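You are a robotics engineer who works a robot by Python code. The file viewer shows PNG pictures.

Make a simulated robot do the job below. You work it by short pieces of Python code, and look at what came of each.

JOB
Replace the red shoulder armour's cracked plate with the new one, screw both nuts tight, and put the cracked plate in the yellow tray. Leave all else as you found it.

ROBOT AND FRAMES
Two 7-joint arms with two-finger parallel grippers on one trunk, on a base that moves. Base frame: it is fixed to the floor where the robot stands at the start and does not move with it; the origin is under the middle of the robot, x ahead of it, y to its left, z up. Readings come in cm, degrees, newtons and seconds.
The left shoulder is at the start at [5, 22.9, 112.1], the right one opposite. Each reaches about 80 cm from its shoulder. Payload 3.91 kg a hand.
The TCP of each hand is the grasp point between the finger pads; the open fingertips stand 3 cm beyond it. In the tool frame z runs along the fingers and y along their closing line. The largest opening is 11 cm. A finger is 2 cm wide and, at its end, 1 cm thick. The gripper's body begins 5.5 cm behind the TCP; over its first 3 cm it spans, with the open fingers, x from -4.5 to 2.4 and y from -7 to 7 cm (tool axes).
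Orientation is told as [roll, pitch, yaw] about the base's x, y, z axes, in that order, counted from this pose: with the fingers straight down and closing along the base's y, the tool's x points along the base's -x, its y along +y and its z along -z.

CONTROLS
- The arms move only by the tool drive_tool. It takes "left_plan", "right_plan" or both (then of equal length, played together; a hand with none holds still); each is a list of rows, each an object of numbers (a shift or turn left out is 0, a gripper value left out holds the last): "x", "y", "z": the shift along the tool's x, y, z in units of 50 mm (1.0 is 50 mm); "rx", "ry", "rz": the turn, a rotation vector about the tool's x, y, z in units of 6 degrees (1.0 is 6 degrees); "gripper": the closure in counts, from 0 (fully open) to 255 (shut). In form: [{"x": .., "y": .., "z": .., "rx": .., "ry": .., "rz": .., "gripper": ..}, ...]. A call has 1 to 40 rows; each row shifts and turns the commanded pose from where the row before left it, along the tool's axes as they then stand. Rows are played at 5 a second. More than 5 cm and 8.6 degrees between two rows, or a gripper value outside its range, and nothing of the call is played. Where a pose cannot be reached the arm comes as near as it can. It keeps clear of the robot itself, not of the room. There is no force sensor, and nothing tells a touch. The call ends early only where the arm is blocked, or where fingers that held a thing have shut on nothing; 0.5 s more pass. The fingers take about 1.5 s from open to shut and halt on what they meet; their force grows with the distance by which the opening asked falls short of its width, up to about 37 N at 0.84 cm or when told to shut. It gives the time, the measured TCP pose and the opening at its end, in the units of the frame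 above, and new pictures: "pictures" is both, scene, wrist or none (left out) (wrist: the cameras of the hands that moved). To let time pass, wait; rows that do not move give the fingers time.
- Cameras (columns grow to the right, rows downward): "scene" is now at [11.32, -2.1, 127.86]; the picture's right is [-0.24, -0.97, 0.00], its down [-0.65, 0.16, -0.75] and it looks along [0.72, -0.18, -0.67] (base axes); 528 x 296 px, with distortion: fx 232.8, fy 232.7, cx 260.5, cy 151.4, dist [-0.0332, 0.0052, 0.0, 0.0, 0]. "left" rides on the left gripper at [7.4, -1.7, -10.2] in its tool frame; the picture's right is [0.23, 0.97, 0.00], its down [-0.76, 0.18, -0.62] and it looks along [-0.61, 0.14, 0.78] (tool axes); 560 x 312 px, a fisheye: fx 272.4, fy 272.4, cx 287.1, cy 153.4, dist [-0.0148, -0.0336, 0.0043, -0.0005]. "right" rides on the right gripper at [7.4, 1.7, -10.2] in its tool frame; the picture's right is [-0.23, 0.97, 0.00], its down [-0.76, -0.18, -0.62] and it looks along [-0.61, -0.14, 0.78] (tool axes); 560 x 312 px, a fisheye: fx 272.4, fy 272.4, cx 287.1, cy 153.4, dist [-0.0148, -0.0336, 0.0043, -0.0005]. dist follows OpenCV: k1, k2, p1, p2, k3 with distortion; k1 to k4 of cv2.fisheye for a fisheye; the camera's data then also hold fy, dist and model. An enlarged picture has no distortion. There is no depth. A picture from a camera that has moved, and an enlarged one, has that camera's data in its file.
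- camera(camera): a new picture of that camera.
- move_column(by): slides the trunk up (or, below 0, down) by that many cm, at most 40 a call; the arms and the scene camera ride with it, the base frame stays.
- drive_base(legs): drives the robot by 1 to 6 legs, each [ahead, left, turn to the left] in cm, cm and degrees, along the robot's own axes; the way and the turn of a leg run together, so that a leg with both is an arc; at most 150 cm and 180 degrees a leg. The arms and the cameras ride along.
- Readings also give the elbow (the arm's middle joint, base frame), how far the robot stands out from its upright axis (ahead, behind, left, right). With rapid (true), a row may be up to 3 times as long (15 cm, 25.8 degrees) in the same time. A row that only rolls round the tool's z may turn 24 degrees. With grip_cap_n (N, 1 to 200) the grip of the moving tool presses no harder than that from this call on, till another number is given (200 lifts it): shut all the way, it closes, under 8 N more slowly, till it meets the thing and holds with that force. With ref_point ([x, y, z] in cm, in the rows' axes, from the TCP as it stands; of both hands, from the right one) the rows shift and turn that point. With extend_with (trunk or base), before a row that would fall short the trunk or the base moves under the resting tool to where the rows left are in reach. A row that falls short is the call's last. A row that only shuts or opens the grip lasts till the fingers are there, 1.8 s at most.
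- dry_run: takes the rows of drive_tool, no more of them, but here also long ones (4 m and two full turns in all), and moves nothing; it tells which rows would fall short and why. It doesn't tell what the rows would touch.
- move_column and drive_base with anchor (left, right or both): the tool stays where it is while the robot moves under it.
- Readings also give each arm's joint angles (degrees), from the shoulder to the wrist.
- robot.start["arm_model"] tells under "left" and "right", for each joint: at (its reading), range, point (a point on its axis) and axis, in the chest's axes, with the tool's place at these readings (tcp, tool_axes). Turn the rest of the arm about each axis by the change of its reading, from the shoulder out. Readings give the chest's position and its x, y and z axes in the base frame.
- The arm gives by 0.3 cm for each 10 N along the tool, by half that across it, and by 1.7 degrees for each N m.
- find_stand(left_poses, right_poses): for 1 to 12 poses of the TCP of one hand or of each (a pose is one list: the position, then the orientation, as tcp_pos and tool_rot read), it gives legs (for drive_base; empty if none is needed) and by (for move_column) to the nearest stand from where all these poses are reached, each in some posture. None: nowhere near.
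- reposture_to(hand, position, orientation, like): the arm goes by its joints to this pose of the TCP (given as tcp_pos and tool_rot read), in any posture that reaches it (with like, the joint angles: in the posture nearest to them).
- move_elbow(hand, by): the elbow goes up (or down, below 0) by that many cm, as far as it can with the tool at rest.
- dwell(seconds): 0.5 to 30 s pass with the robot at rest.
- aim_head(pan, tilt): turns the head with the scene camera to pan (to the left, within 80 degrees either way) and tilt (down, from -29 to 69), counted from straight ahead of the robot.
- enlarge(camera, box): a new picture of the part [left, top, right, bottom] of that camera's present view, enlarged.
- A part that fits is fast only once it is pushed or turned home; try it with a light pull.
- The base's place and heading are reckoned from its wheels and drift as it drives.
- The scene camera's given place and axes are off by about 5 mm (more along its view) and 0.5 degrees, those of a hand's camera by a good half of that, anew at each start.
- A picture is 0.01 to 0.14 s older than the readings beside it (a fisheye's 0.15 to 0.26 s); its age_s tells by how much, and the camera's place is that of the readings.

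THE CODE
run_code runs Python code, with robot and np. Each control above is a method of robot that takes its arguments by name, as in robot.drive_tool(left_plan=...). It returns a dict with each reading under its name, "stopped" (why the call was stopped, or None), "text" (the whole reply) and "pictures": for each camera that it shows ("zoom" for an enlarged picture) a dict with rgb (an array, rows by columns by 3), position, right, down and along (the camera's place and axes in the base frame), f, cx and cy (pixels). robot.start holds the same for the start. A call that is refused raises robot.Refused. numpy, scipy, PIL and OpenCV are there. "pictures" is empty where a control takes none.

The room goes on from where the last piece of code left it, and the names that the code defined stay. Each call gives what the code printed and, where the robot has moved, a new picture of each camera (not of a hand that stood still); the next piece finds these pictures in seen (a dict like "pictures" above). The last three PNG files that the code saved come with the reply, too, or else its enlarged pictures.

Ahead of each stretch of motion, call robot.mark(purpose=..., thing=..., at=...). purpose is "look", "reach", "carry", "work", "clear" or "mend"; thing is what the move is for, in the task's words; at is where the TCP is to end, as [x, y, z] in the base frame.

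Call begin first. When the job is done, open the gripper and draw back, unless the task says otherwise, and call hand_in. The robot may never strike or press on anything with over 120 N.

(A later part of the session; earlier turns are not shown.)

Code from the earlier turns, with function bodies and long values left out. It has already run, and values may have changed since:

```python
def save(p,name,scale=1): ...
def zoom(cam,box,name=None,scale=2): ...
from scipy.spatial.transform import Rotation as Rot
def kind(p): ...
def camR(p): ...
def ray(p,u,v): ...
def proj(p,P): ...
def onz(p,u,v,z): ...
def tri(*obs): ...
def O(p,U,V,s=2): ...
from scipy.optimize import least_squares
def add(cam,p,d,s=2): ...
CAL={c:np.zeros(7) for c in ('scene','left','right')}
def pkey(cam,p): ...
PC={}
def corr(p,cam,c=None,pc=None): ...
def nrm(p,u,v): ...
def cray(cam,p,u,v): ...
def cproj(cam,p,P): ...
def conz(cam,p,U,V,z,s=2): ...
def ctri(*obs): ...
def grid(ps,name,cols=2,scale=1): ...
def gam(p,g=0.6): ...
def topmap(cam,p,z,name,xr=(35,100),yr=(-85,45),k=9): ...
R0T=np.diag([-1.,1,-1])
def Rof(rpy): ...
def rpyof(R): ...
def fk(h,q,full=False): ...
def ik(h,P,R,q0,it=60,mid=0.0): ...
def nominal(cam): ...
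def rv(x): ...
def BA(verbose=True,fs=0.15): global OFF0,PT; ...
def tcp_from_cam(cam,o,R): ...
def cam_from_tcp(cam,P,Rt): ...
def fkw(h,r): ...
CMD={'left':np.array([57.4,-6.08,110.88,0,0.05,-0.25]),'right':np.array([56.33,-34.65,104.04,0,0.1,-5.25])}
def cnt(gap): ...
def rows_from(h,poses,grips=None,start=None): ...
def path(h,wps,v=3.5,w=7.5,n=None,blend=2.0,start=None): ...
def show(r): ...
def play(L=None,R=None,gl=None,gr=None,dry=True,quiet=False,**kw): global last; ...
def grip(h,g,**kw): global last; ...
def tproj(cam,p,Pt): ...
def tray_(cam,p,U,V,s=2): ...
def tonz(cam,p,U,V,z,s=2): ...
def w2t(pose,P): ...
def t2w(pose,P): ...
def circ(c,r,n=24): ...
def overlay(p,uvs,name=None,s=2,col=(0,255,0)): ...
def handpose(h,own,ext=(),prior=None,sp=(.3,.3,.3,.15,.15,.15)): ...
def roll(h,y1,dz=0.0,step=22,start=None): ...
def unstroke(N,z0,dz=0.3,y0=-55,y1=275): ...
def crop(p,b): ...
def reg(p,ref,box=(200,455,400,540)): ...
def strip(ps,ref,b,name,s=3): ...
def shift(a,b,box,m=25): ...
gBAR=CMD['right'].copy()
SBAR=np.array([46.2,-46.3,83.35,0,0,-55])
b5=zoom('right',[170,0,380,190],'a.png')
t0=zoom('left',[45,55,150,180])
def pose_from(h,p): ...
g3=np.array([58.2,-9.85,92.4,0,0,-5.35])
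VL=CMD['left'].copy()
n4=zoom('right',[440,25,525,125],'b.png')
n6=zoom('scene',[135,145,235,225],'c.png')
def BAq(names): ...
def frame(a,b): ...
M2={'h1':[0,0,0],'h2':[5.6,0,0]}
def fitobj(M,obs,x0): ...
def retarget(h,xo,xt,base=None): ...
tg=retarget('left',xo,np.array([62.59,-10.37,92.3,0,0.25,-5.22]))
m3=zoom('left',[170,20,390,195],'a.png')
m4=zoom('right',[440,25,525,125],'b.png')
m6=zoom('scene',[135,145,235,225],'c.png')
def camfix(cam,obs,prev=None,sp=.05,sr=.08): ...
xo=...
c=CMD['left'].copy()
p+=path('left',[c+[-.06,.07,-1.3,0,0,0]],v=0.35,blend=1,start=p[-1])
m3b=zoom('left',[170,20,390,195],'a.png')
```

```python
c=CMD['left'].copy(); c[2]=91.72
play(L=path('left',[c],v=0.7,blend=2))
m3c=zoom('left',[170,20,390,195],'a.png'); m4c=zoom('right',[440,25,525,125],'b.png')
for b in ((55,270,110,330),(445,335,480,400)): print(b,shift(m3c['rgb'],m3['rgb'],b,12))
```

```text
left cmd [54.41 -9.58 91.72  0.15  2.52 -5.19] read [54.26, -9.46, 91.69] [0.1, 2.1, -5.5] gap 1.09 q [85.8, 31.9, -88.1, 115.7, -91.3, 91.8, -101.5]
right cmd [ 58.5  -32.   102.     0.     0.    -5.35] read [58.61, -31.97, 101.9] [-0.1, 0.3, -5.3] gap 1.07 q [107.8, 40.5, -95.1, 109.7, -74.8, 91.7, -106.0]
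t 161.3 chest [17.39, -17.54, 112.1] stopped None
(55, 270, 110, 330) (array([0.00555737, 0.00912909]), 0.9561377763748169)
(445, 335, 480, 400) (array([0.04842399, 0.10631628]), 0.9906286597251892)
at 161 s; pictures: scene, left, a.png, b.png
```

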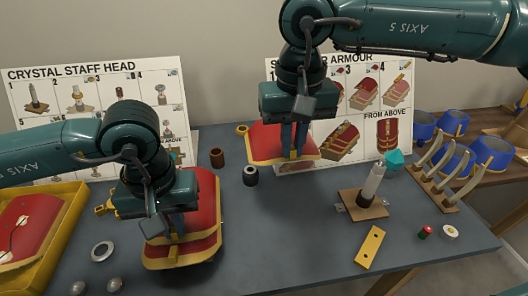

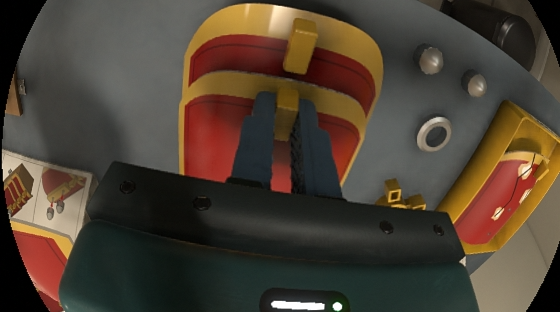

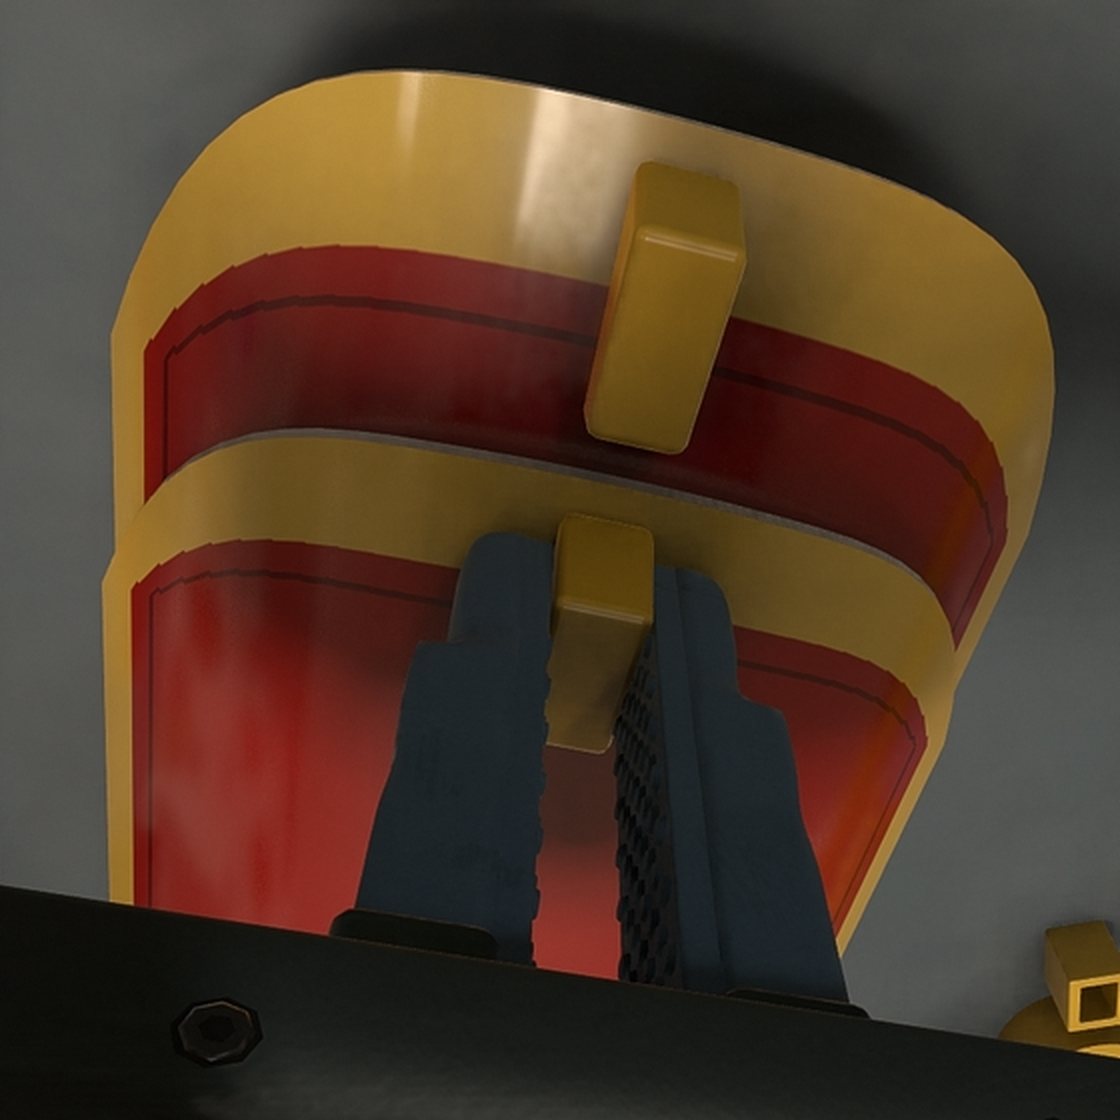

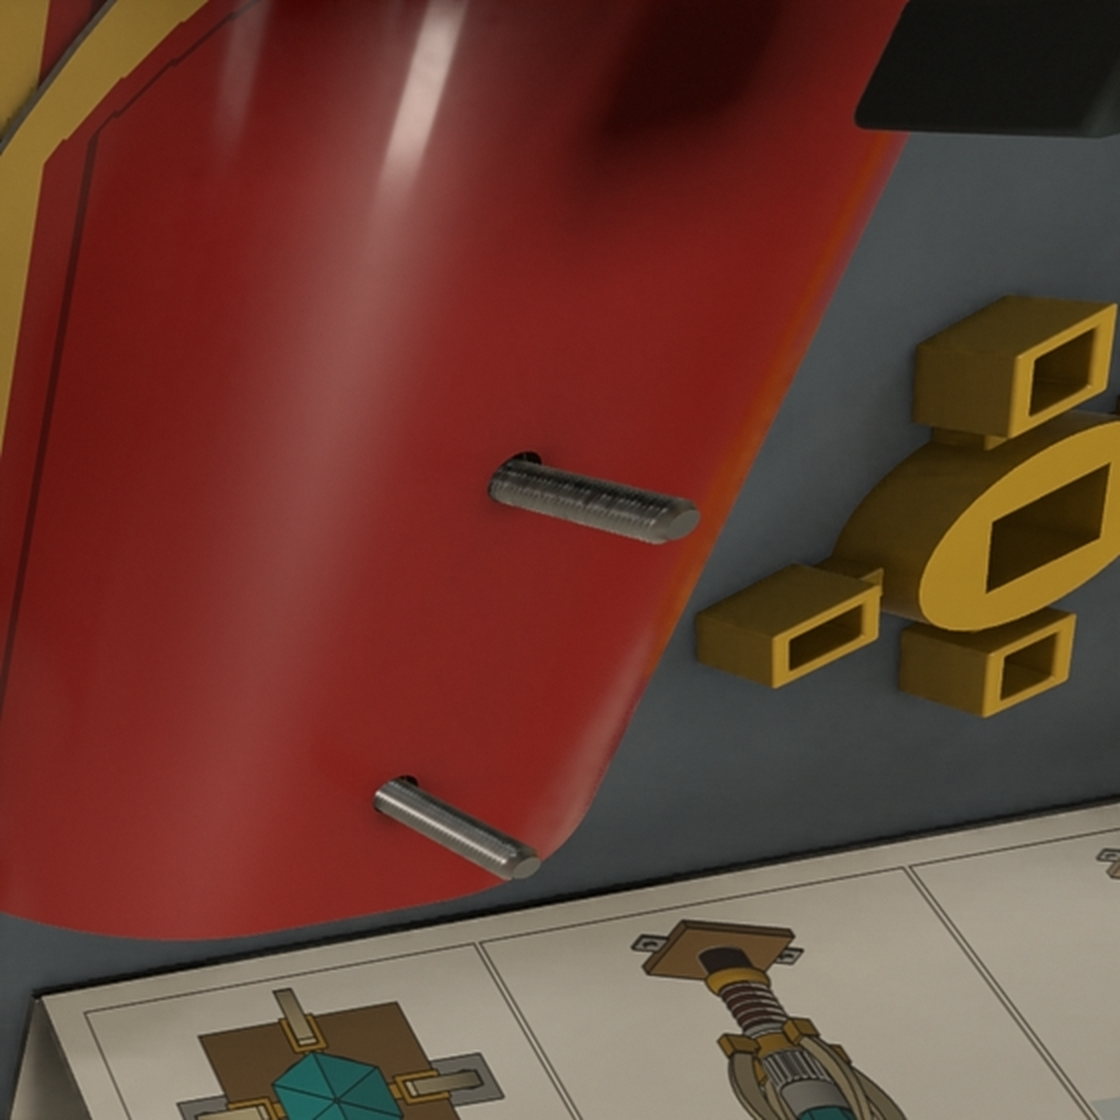

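```python
robot.mark(purpose='clear',thing='new plate',at=list(VL[:3]))
grip('left',cnt(3.1)); m4d=zoom('right',[440,25,525,125])
print(shift(m4d['rgb'],m4c['rgb'],(14,40,80,130),10),shift(m4d['rgb'],m4c['rgb'],(450,150,545,350),10))
c=CMD['left'].copy()
p=path('left',[c+[0,0,5,0,0,0],[54.5,-5,100,0,0,-5],VL],v=3.5)
q=[CMD['right']]*4+path('right',[g3+[0,0,9.6,0,0,0],g3+[0,0,3.8,0,0,0]],v=2.8)
robot.mark(purpose='carry',thing='top plate',at=list(g3[:3]))
play(L=p,R=q)
v7=zoom('right',[150,0,420,190],'a.png'); v8=zoom('left',[45,55,150,180],'b.png'); v9=zoom('scene',[125,145,265,235],'c.png')
```

```text
grip left gap 3.07 [54.28, -9.46, 91.67] [0.0, 2.3, -5.3] None
(array([-3.81445977,  4.26409787]), 0.9951571822166443) (array([-0.23750173,  0.11439316]), 0.9901368021965027)
left cmd [ 55.  14. 101.   0.   0.  -5.] read [54.84, 14.0, 100.78] [0.1, 0.0, -5.0] gap 3.07 q [92.2, 72.6, -77.4, 119.0, -82.1, 102.5, -137.3]
right cmd [58.2  -9.85 96.2   0.    0.   -5.35] read [58.05, -9.95, 96.09] [-0.1, 0.3, -5.4] gap 1.07 q [101.9, 1.2, -98.2, 86.2, -77.3, 83.1, -91.4]
t 165.9 chest [17.4, -17.54, 112.14] stopped None
at 166 s; pictures: scene, right, left, a.png, b.png, c.png
```

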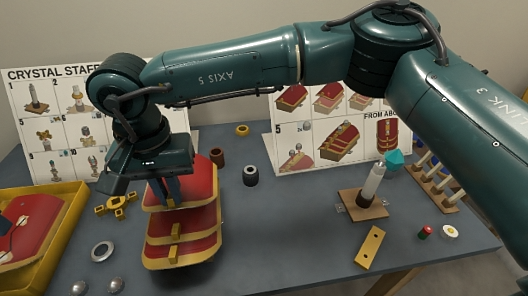

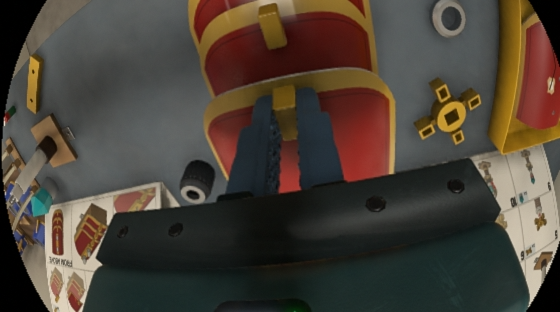

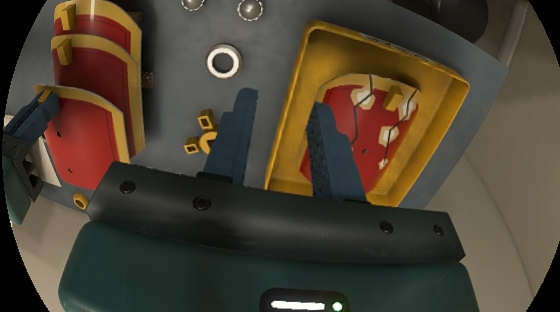

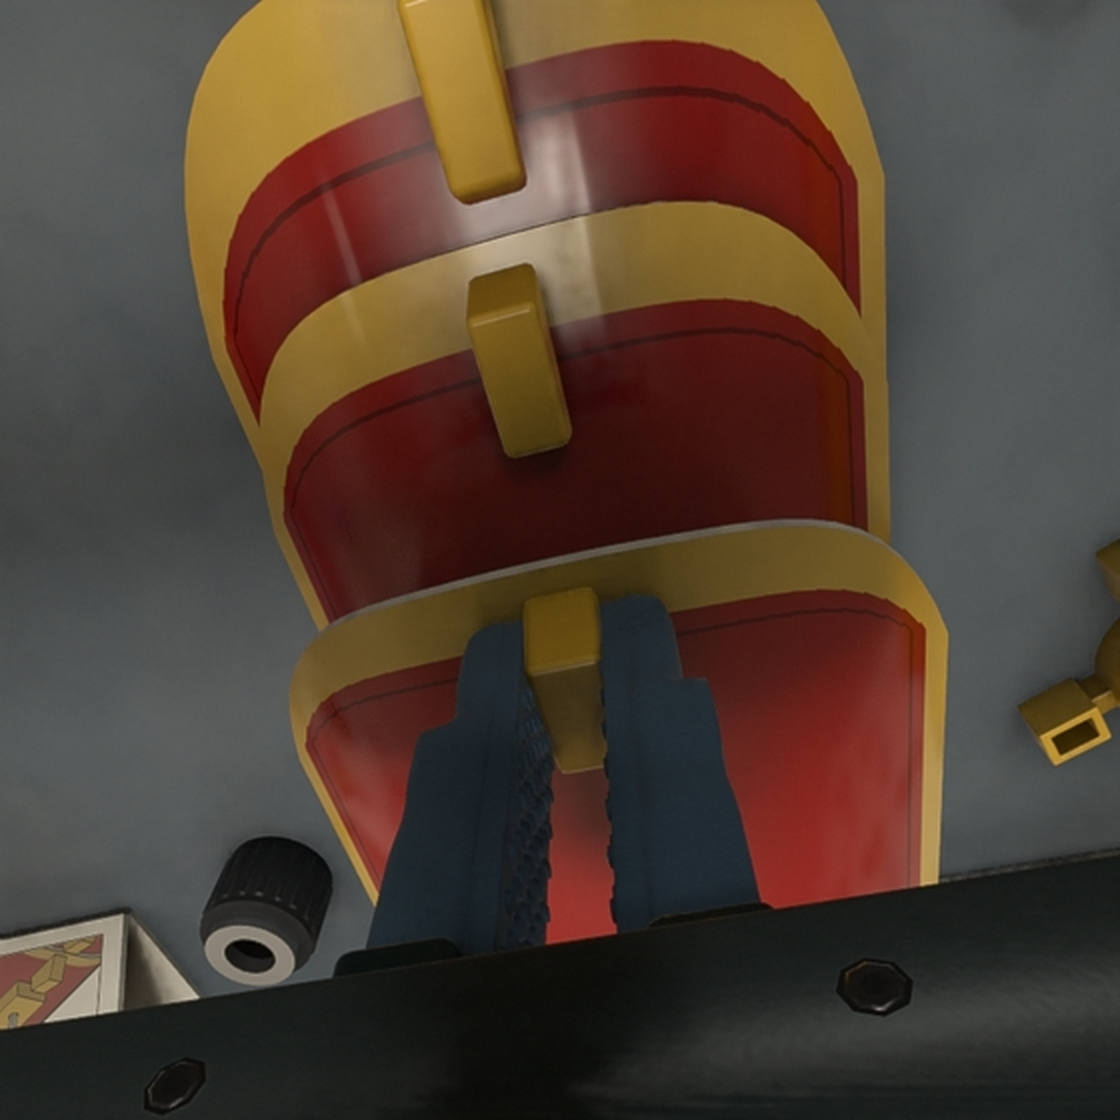

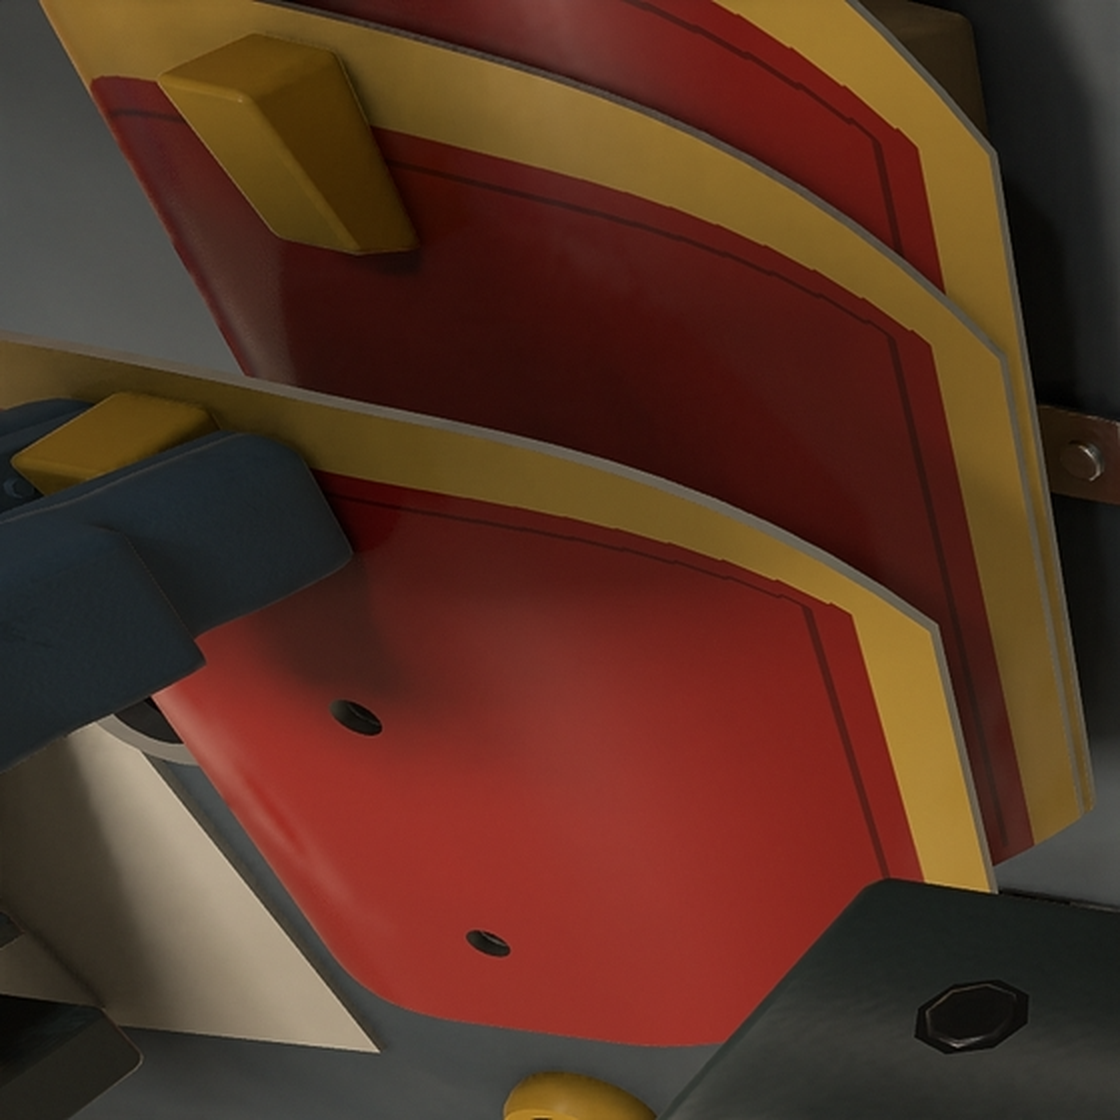

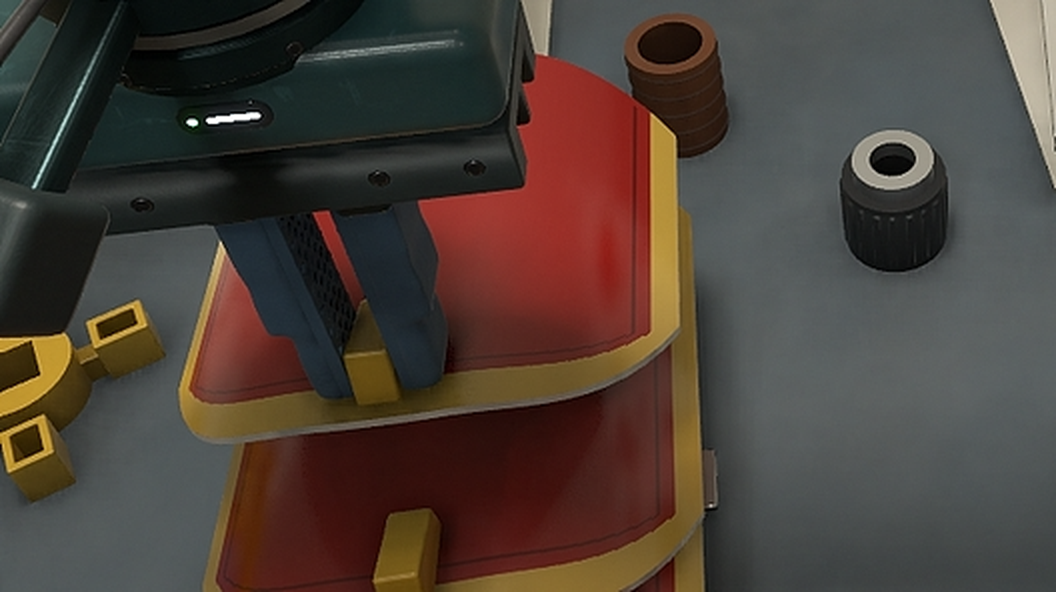

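```python
v10=zoom('left',[165,30,265,165],'a.png'); v11=zoom('right',[400,0,500,150],'b.png'); v12=zoom('right',[45,100,110,170],'c.png')
for k in ('p3redFL','p3redFR','p3FL','p3redBL','p3BL'): o,Rm=frame(PT['stA'],PT['stB']); print(k,((PT[k]-o)@Rm).round(2))
```

```text
p3redFL [-1.96  6.72 -5.52]
p3redFR [-2.04 -6.76 -5.47]
p3FL [-1.12  7.5  -6.55]
p3redBL [ 7.67  6.75 -5.55]
p3BL [ 7.3   7.52 -6.46]
at 166 s; pictures: a.png, b.png, c.png
```

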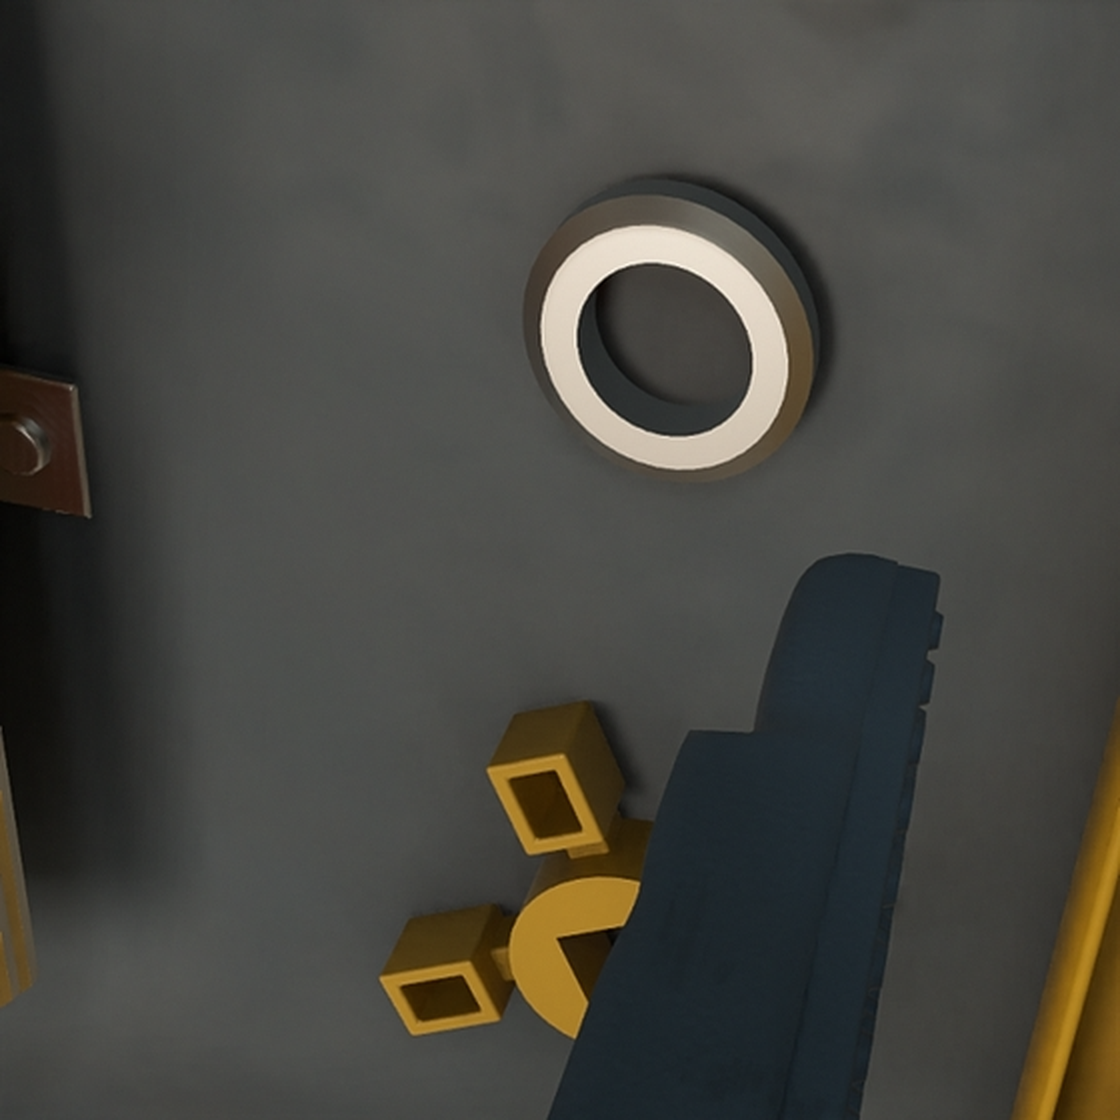

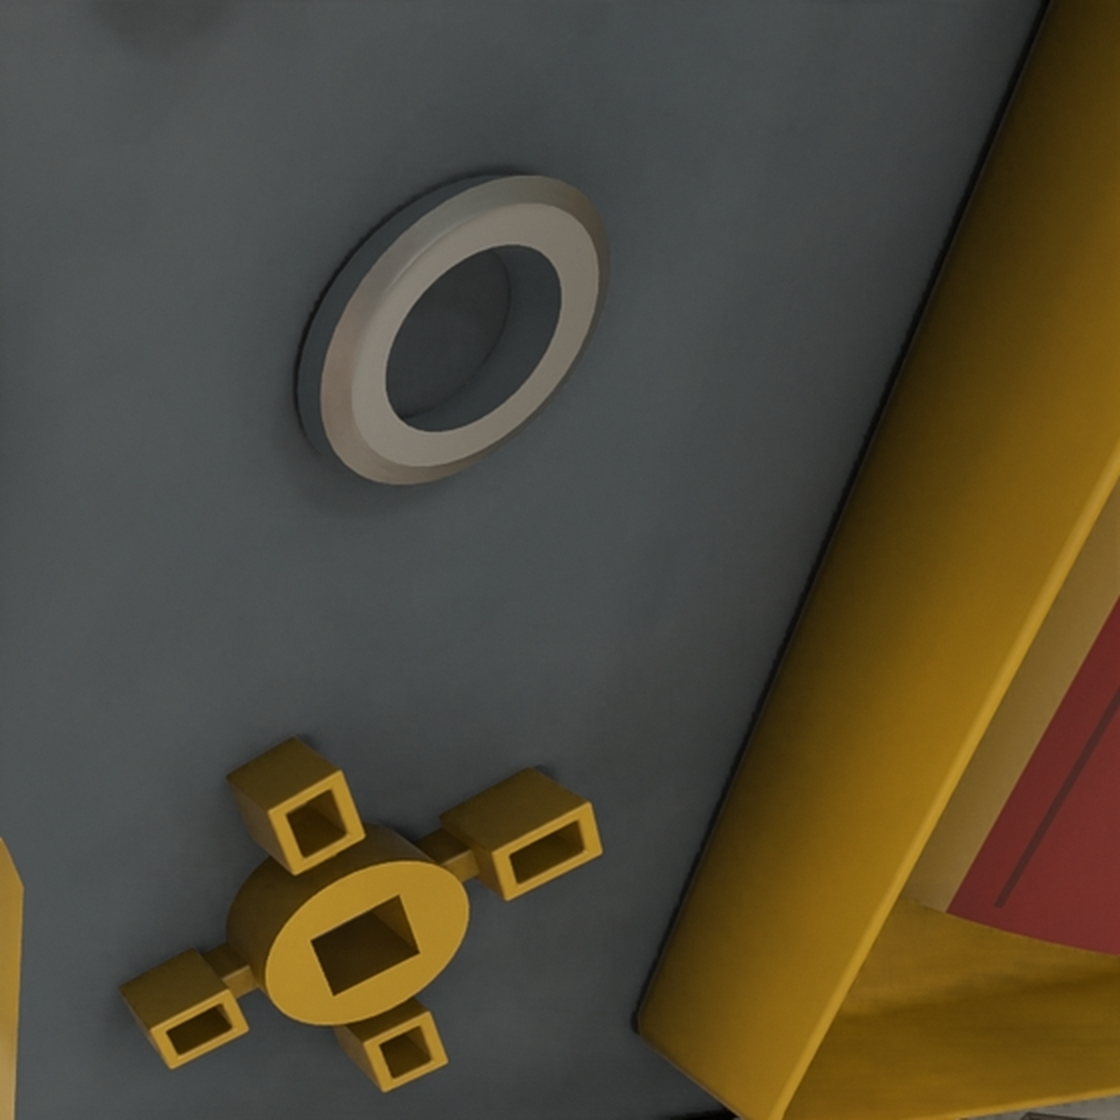

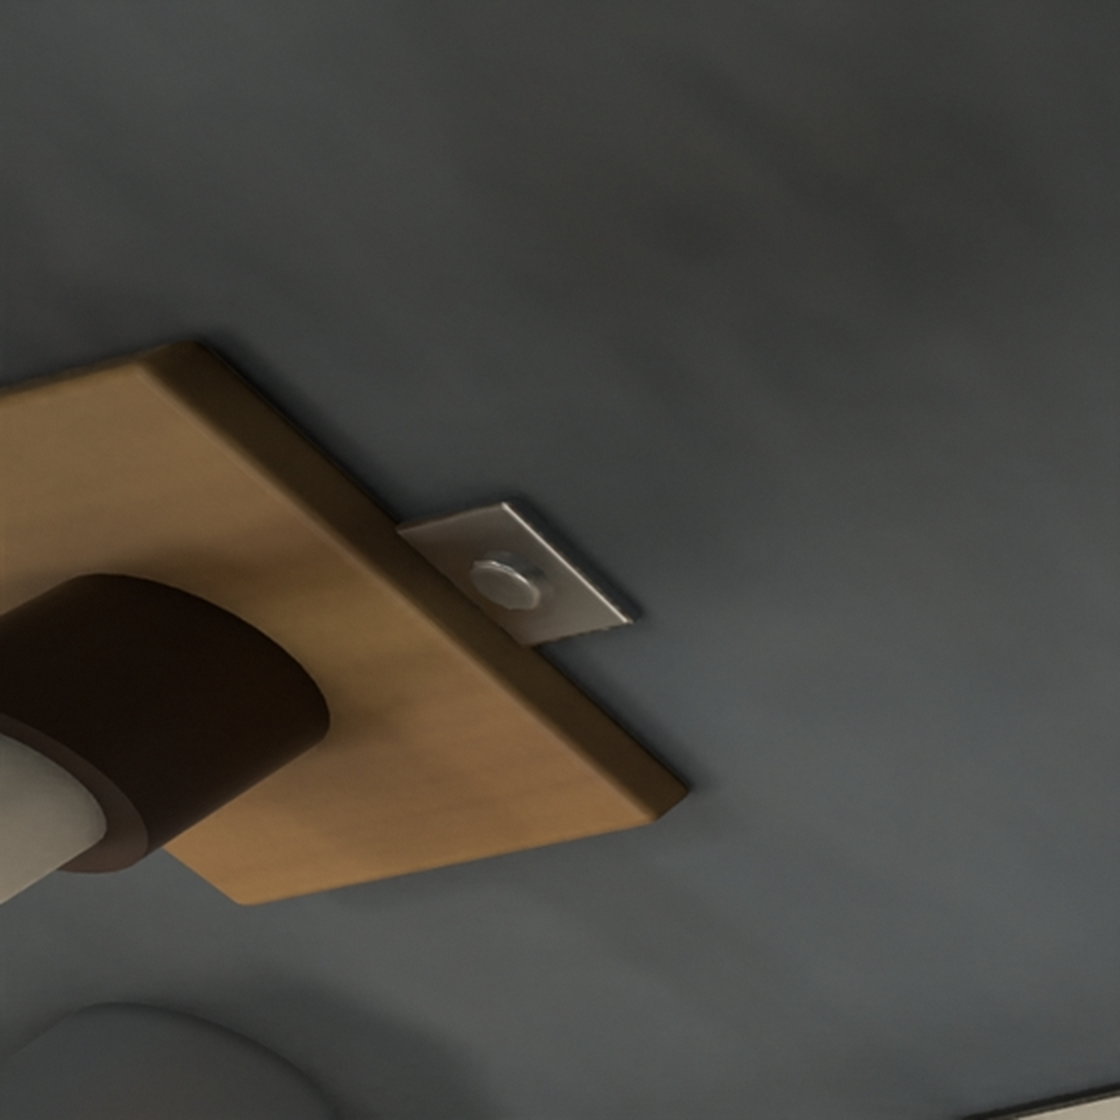

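```python
M3={'h1':[0,0,0],'h2':[5.6,0,0]}
for s,sy in (('L',1),('R',-1)):
    M3.update({'redF'+s:[-2.0,6.73*sy,-3.04],'redB'+s:[7.66,6.72*sy,-3.05],'F'+s:[-1.14,7.5*sy,-4.05],'B'+s:[7.31,7.5*sy,-4.03]})
camfix('right',[(v7,{'blk':(248,955)}),(v11,{'ring':(473,339),'sqFR':(310,940),'sqFL':(399,895),'sqBL':(420,954),'sqBR':(333,996),'xF_tl':(342,769),'xL_tf':(592,801),'xR_tb':(169,1070),'xB_br':(385,1093)}),(v12,{'brk1':(505,502),'brk2':(633,623)})],None,.12,.12)
for k in ('p1redFL','p1redFR','p1FL'): print(k,cproj('right',v7,PT[k])*2+.5)
PT['easel']=conz('left',t0,383,1047,79.9)
camfix('left',[(v8,{'easel':(382,1052)}),(v10,{'ring':(665,350),'sqFR':(556,937),'xF_tl':(566,754),'xF_tr':(486,769),'xF_bl':(590,700),'xR_tf':(379,977),'xR_tb':(411,1036)})],t0,.12,.12)
for k in ('p1redFL','p1FL'): print(k,cproj('left',v8,PT[k])*2+.5)
camfix('scene',[(v9,{'brown':(671,44),'blk':(892,159),'brkR1':(719,508),'brkR2':(716,449),'xR_tb':(137,299),'xF_bl':(31,501)})],n6,.08,.03)
xo=fitobj(M3,[('left',v8,{'h1':(357,717),'h2':(488,943),'redFL':(851,615),'FL':(932,631)}),('scene',v9,{'redBR':(650,112),'BR':(677,135),'redFR':(650,333),'FR':(680,327),'redFL':(189,389)}),('right',v7,{'redFL':(925,630),'FL':(949,637),'redFR':(306,747)})],[62.6,-10.3,92.7,0,0,-5])
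xh=pose_from('right',v7)
```

```text
right fix [-0.05  0.   -0.05 -0.13 -0.04  0.01] [0.06 0.03 0.01 0.02 0.   0.01 0.02 0.01 0.03 0.01 0.02 0.04]
p1redFL [[853.99725947 178.16456056]]
p1redFR [[225.89991619 349.73569813]]
p1FL [[881.26936143 174.75454384]]
left fix [-0.12 -0.13 -0.11 -0.02  0.09  0.09] [0.02 0.03 0.   0.03 0.01 0.02 0.02 0.01]
p1redFL [[919.32931482 143.78611335]]
p1FL [[994.89558221 153.84718708]]
scene fix [ 0.01 -0.    0.04 -0.01  0.    0.02] [0.03 0.06 0.09 0.02 0.06 0.08]
obj [ 62.53 -10.39  92.8    0.23   0.01  -5.53] res [0.01 0.01 0.03 0.07 0.02 0.04 0.05 0.02 0.05 0.05 0.05 0.03]
 h1-stA [-0.06 -0.04  1.3 ]  h2-stB [-0.09 -0.07  1.34]
right [58.16 -9.93 95.98 -0.11  0.37 -5.52] minus cmd [-0.04 -0.08 -0.22 -0.11  0.37 -0.17]
at 166 s; pictures: none, as the robot has not moved
```

```python
c=CMD['right'].copy()
p=[c+[.08,.03,-.3,0,0,.2]]; p+=path('right',[c+[.09,.03,-1.7,0,0,.2]],v=0.35,blend=1,start=p[-1])
play(R=p)
w7=zoom('right',[150,0,420,190]); w8=zoom('left',[45,55,150,180],'b.png')
for b in ((145,335,200,400),(430,290,470,350)): print(b,shift(w7['rgb'],v7['rgb'],b,12))
```

```text
left cmd [ 55.  14. 101.   0.   0.  -5.] read [54.84, 14.0, 100.78] [0.1, 0.0, -5.0] gap 3.07 q [92.2, 72.6, -77.4, 119.0, -82.1, 102.5, -137.3]
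right cmd [58.29 -9.82 94.5   0.    0.   -5.15] read [58.21, -9.83, 94.4] [-0.1, 0.1, -5.2] gap 1.07 q [100.3, 0.8, -99.5, 86.1, -78.8, 81.7, -91.5]
t 167.6 chest [17.4, -17.55, 112.14] stopped None
(145, 335, 200, 400) (array([ 0.00491789, -0.00505139]), 0.9902077913284302)
(430, 290, 470, 350) (array([-0.00678705,  0.03729886]), 0.9926738739013672)
at 168 s; pictures: scene, right, b.png
```

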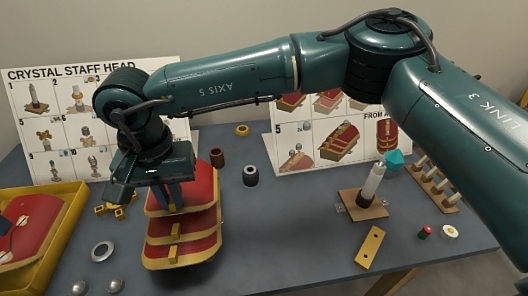

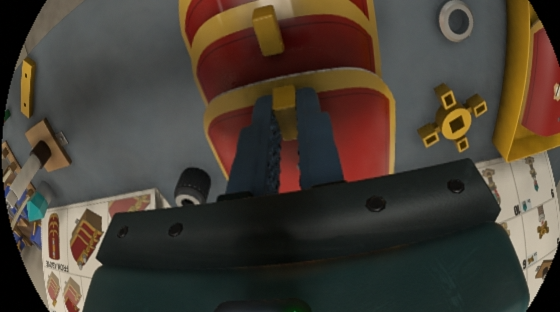

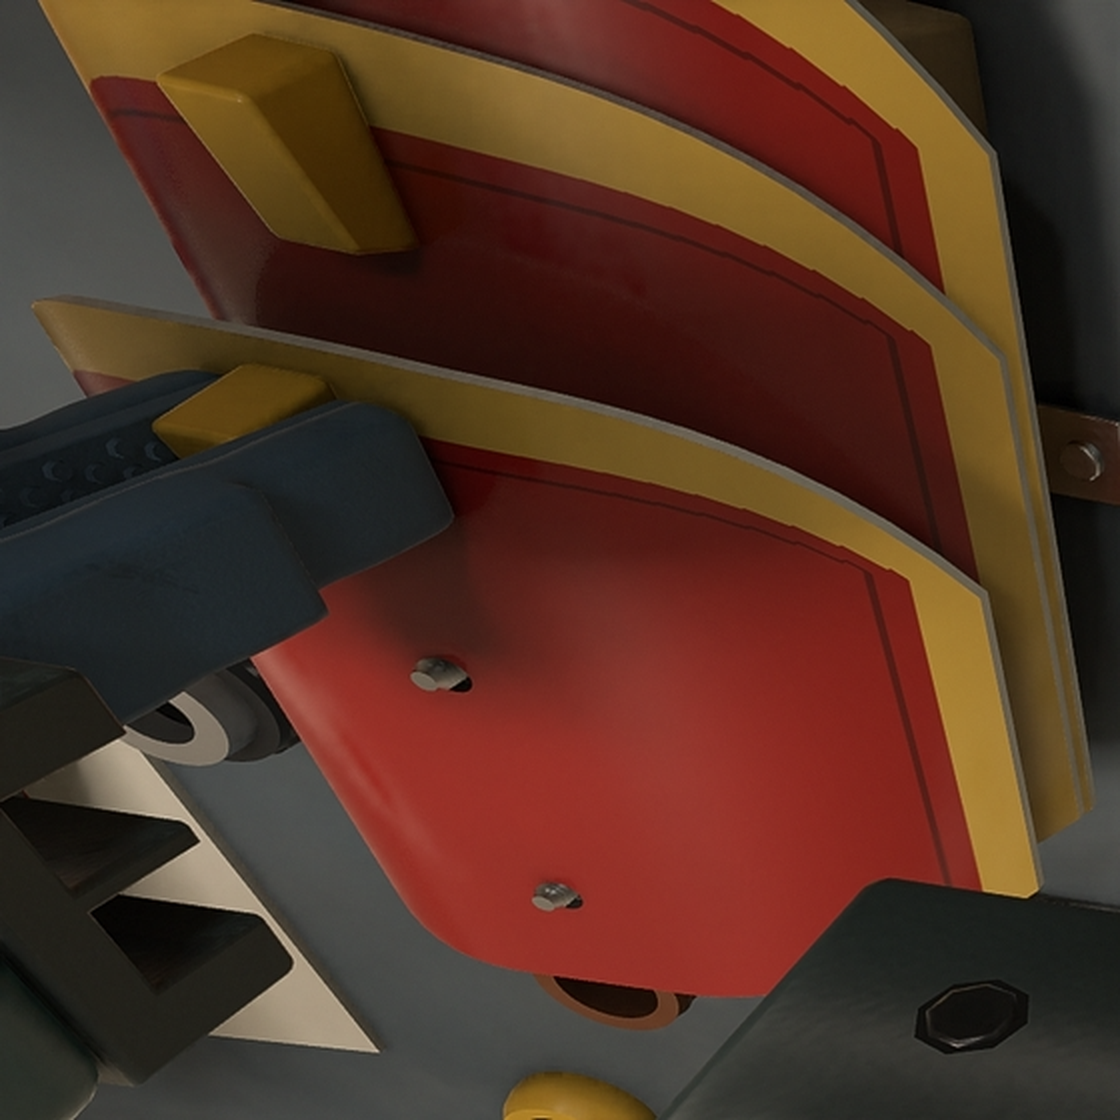

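```python
c=CMD['right'].copy()+[-.03,-.06,0,0,0,0]; c[2]=92.36
play(R=path('right',[c],v=0.7))
w9=zoom('left',[45,55,150,180],'a.png'); w7=zoom('right',[150,0,420,190])
sl=[shift(w7['rgb'],v7['rgb'],b,12)[0] for b in ((145,335,200,400),(430,290,470,350))]; print(sl)
assert np.abs(sl).max()<1.5 and last['right_tcp_pos'][2]<92.65
robot.mark(purpose='clear',thing='top plate',at=list(c[:3]+[0,0,5]))
grip('right',cnt(3.0))
robot.mark(purpose='reach',thing='gold bar',at=list(SBAR[:3]))
p=path('right',[c+[0,0,5,0,0,0],[54,-18,97.5,0,0,-12],[46.2,-44,94,0,0,-55],SBAR+[0,0,6,0,0,0],SBAR+[0,0,2.2,0,0,0]])
play(R=p,gr=[None]*3+list(np.linspace(cnt(3.0),cnt(4.2),6)))
w10=zoom('left',[45,55,150,180],'b.png'); w11=zoom('right',[170,0,380,190],'c.png')
```

```text
left cmd [ 55.  14. 101.   0.   0.  -5.] read [54.83, 14.0, 100.78] [0.1, 0.0, -5.0] gap 3.07 q [92.2, 72.6, -77.4, 119.0, -82.1, 102.5, -137.3]
right cmd [58.26 -9.88 92.36  0.    0.   -5.15] read [58.27, -9.89, 92.34] [0.0, 0.1, -5.2] gap 1.07 q [98.4, 0.8, -101.0, 86.4, -80.7, 79.8, -91.1]
t 169.0 chest [17.4, -17.54, 112.15] stopped None
[array([0.04256744, 0.02241935]), array([-0.09989549,  0.0572724 ])]
grip right gap 2.98 [58.27, -9.89, 92.3] [0.0, 0.1, -5.2] None
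left cmd [ 55.  14. 101.   0.   0.  -5.] read [54.83, 14.0, 100.78] [0.1, 0.0, -5.0] gap 3.07 q [92.3, 72.5, -77.3, 118.9, -82.0, 102.7, -137.3]
right cmd [ 46.2  -46.3   85.45   0.     0.   -55.  ] read [46.06, -46.55, 85.57] [0.1, 0.1, -54.8] gap 4.26 q [97.4, 79.0, -116.6, 137.7, -103.6, 76.0, -65.4]
t 173.7 chest [17.45, -17.49, 112.02] stopped None
at 174 s; pictures: scene, right, a.png, b.png, c.png
```

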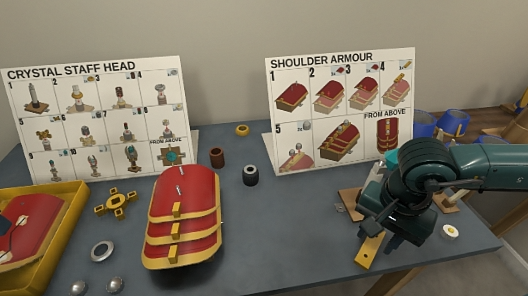

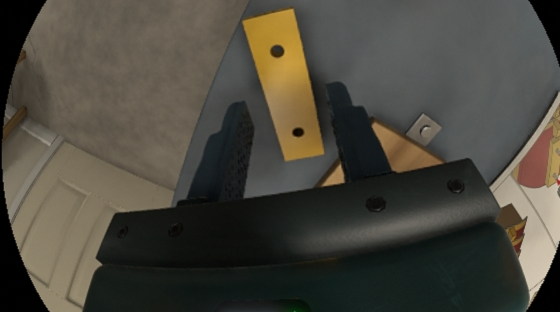

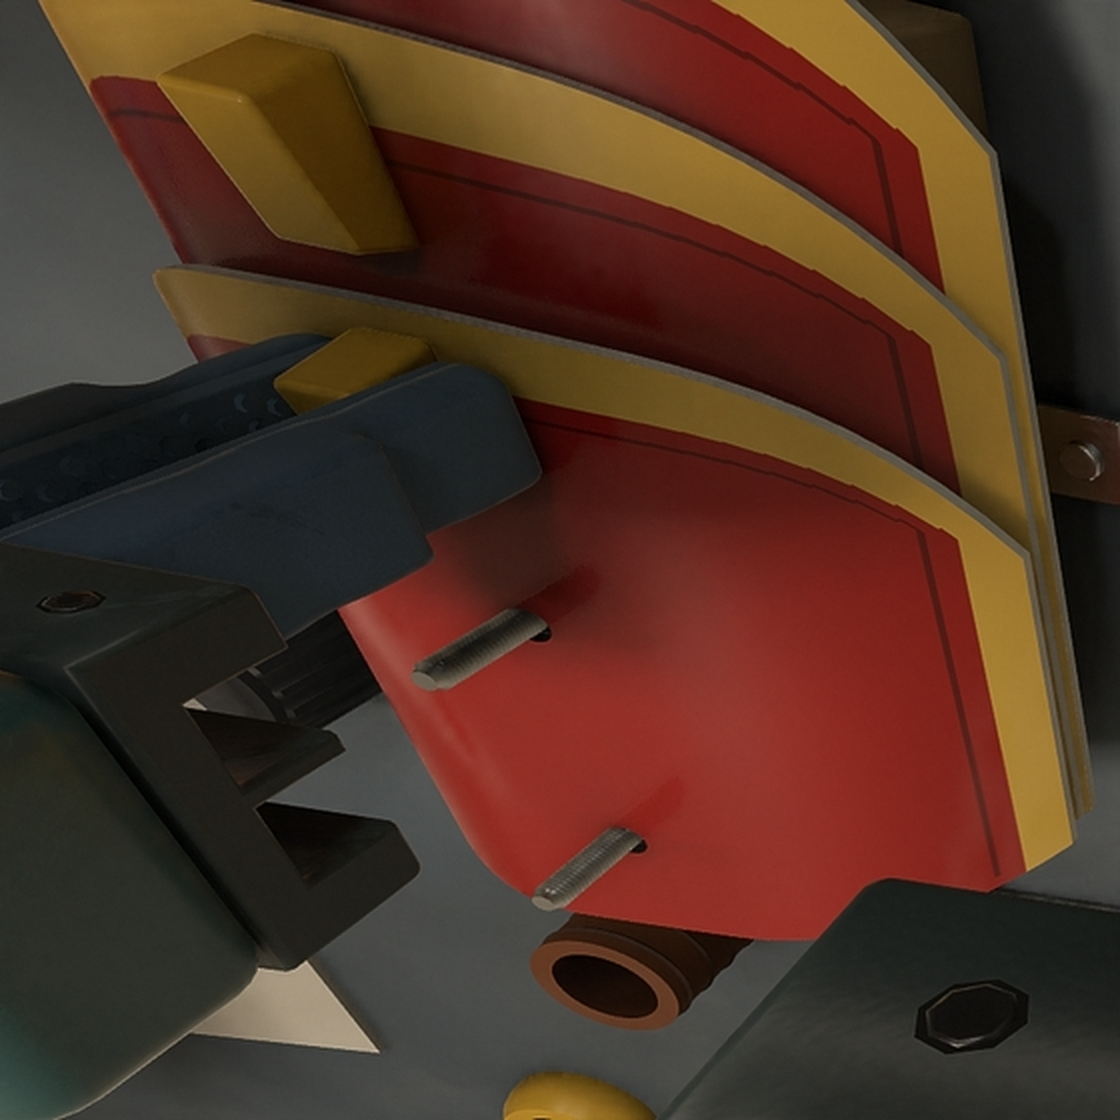

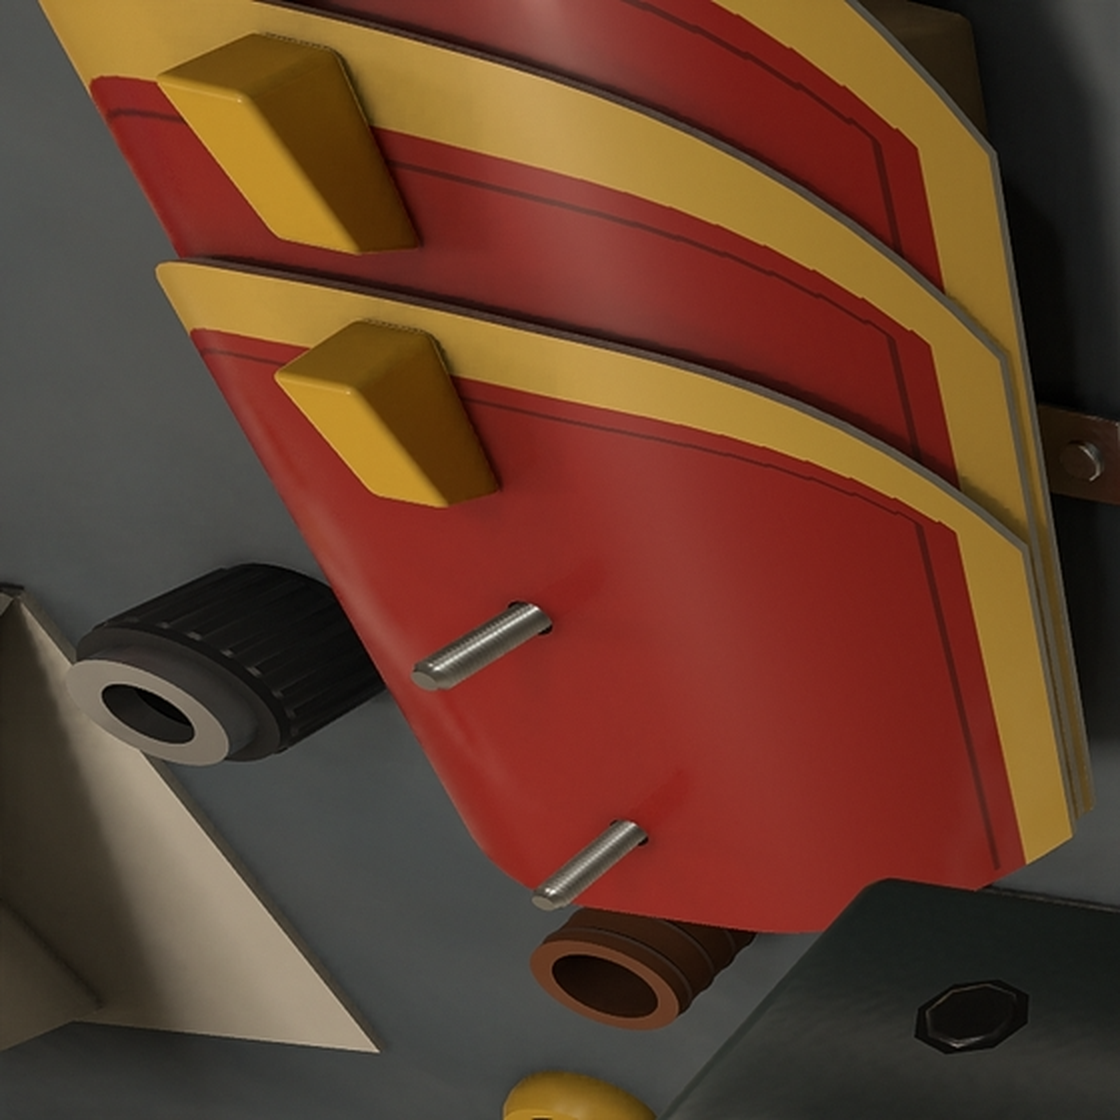

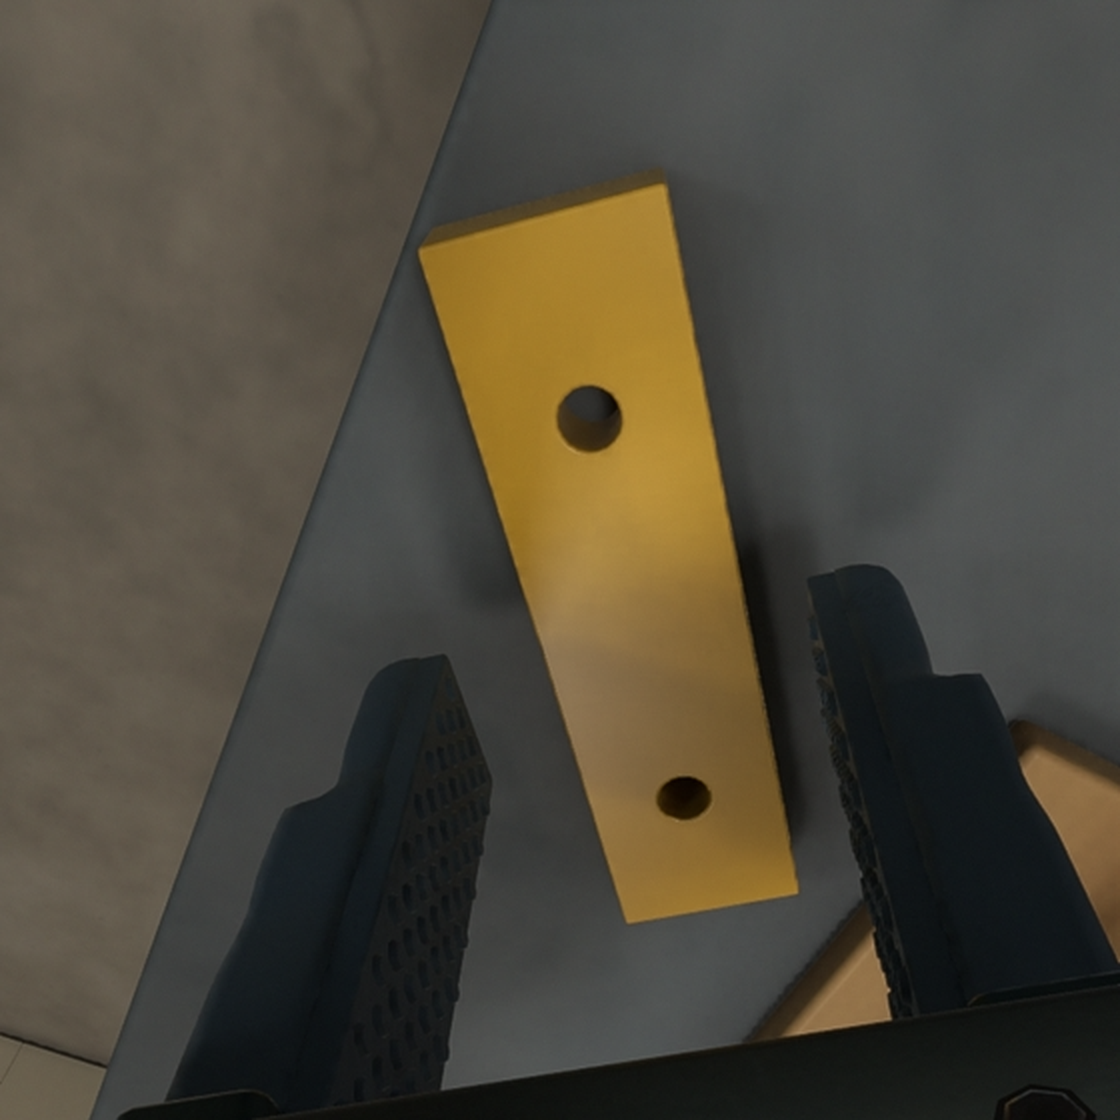

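```python
MB={'h1':[0,0,0],'h2':[5.6,0,0],'FL':[-2.17,1.39,0],'FR':[-2.17,-1.39,0],'BL':[7.77,1.39,0],'BR':[7.77,-1.39,0]}
def fit_in_hand(h,M,p,d,x0):
    rs=[(tray_(h,p,U,V),np.array(M[k],float)) for k,(U,V) in d.items()]
    T=lambda x,P:R0T@(Rot.from_euler('xyz',x[3:],degrees=True).apply(P)+x[:3])
    s=least_squares(lambda x:np.concatenate([np.cross(T(x,P)-o,dd) for (o,dd),P in rs]+[(x-x0)[3:]*[.02,.005,.001]]),np.array(x0,float)); print('in hand',s.x.round(2),np.abs(s.fun).max().round(3)); return s.x
fit_in_hand('right',MB,b5,{'h1':(576,499),'h2':(688,907),'FR':(374,314),'FL':(665,236),'BR':(625,1038)},[-2.8,0,-2,0,0,0])
xb=fit_in_hand('right',MB,w11,{'h1':(590,418),'h2':(684,798),'FR':(418,249),'FL':(667,183),'BR':(627,924),'BL':(799,893)},[-2.8,0,-4,0,0,0])
c=CMD['right'].copy(); ctr=xb[:3]+Rot.from_euler('xyz',xb[3:],degrees=True).apply([2.8,0,0])
g=c.copy(); g[:2]+=Rot.from_euler('z',c[5],degrees=True).apply(ctr)[:2]*0.8; g[2]=83.2; g[5]+=xb[5]; print(g)
play(R=path('right',[g],v=1.0),quiet=True)
grip('right',255); y0=zoom('right',[170,0,380,190])
robot.mark(purpose='carry',thing='gold bar',at=list(gBAR[:3]))
tb=np.array([65.42,-10.6,96.2,0,0,-5.3])
p=path('right',[g+[0,0,6,0,0,0],[46.2,-43,94,0,0,-52],[60,-18,99.5,0,0,-12],tb+[0,0,3,0,0,0],tb],v=3.2)
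play(R=p)
y1=zoom('right',[170,0,380,190],'a.png'); y2=zoom('left',[45,55,150,180],'b.png'); y3=zoom('scene',[135,150,225,215],'c.png')
```

```text
in hand [-2.84 -0.04 -1.94 -0.34  0.12  0.65] 0.015
in hand [-2.91  0.04 -4.38 -0.22  0.21  0.29] 0.006
[ 46.18166321 -46.20355428  83.2          0.           0.         -54.70908118]
grip right gap 2.67 [46.26, -46.19, 83.18] [0.1, 0.0, -54.7] None
left cmd [ 55.  14. 101.   0.   0.  -5.] read [54.84, 14.01, 100.81] [0.1, 0.0, -5.0] gap 3.07 q [92.2, 72.6, -77.4, 119.0, -82.2, 102.5, -137.3]
right cmd [ 65.42 -10.6   96.2    0.     0.    -5.3 ] read [65.3, -10.69, 96.03] [0.1, 0.2, -5.5] gap 2.67 q [100.1, -1.4, -99.3, 69.0, -76.8, 84.8, -105.9]
t 180.0 chest [17.37, -17.62, 112.36] stopped None
at 180 s; pictures: scene, right, a.png, b.png, c.png
```

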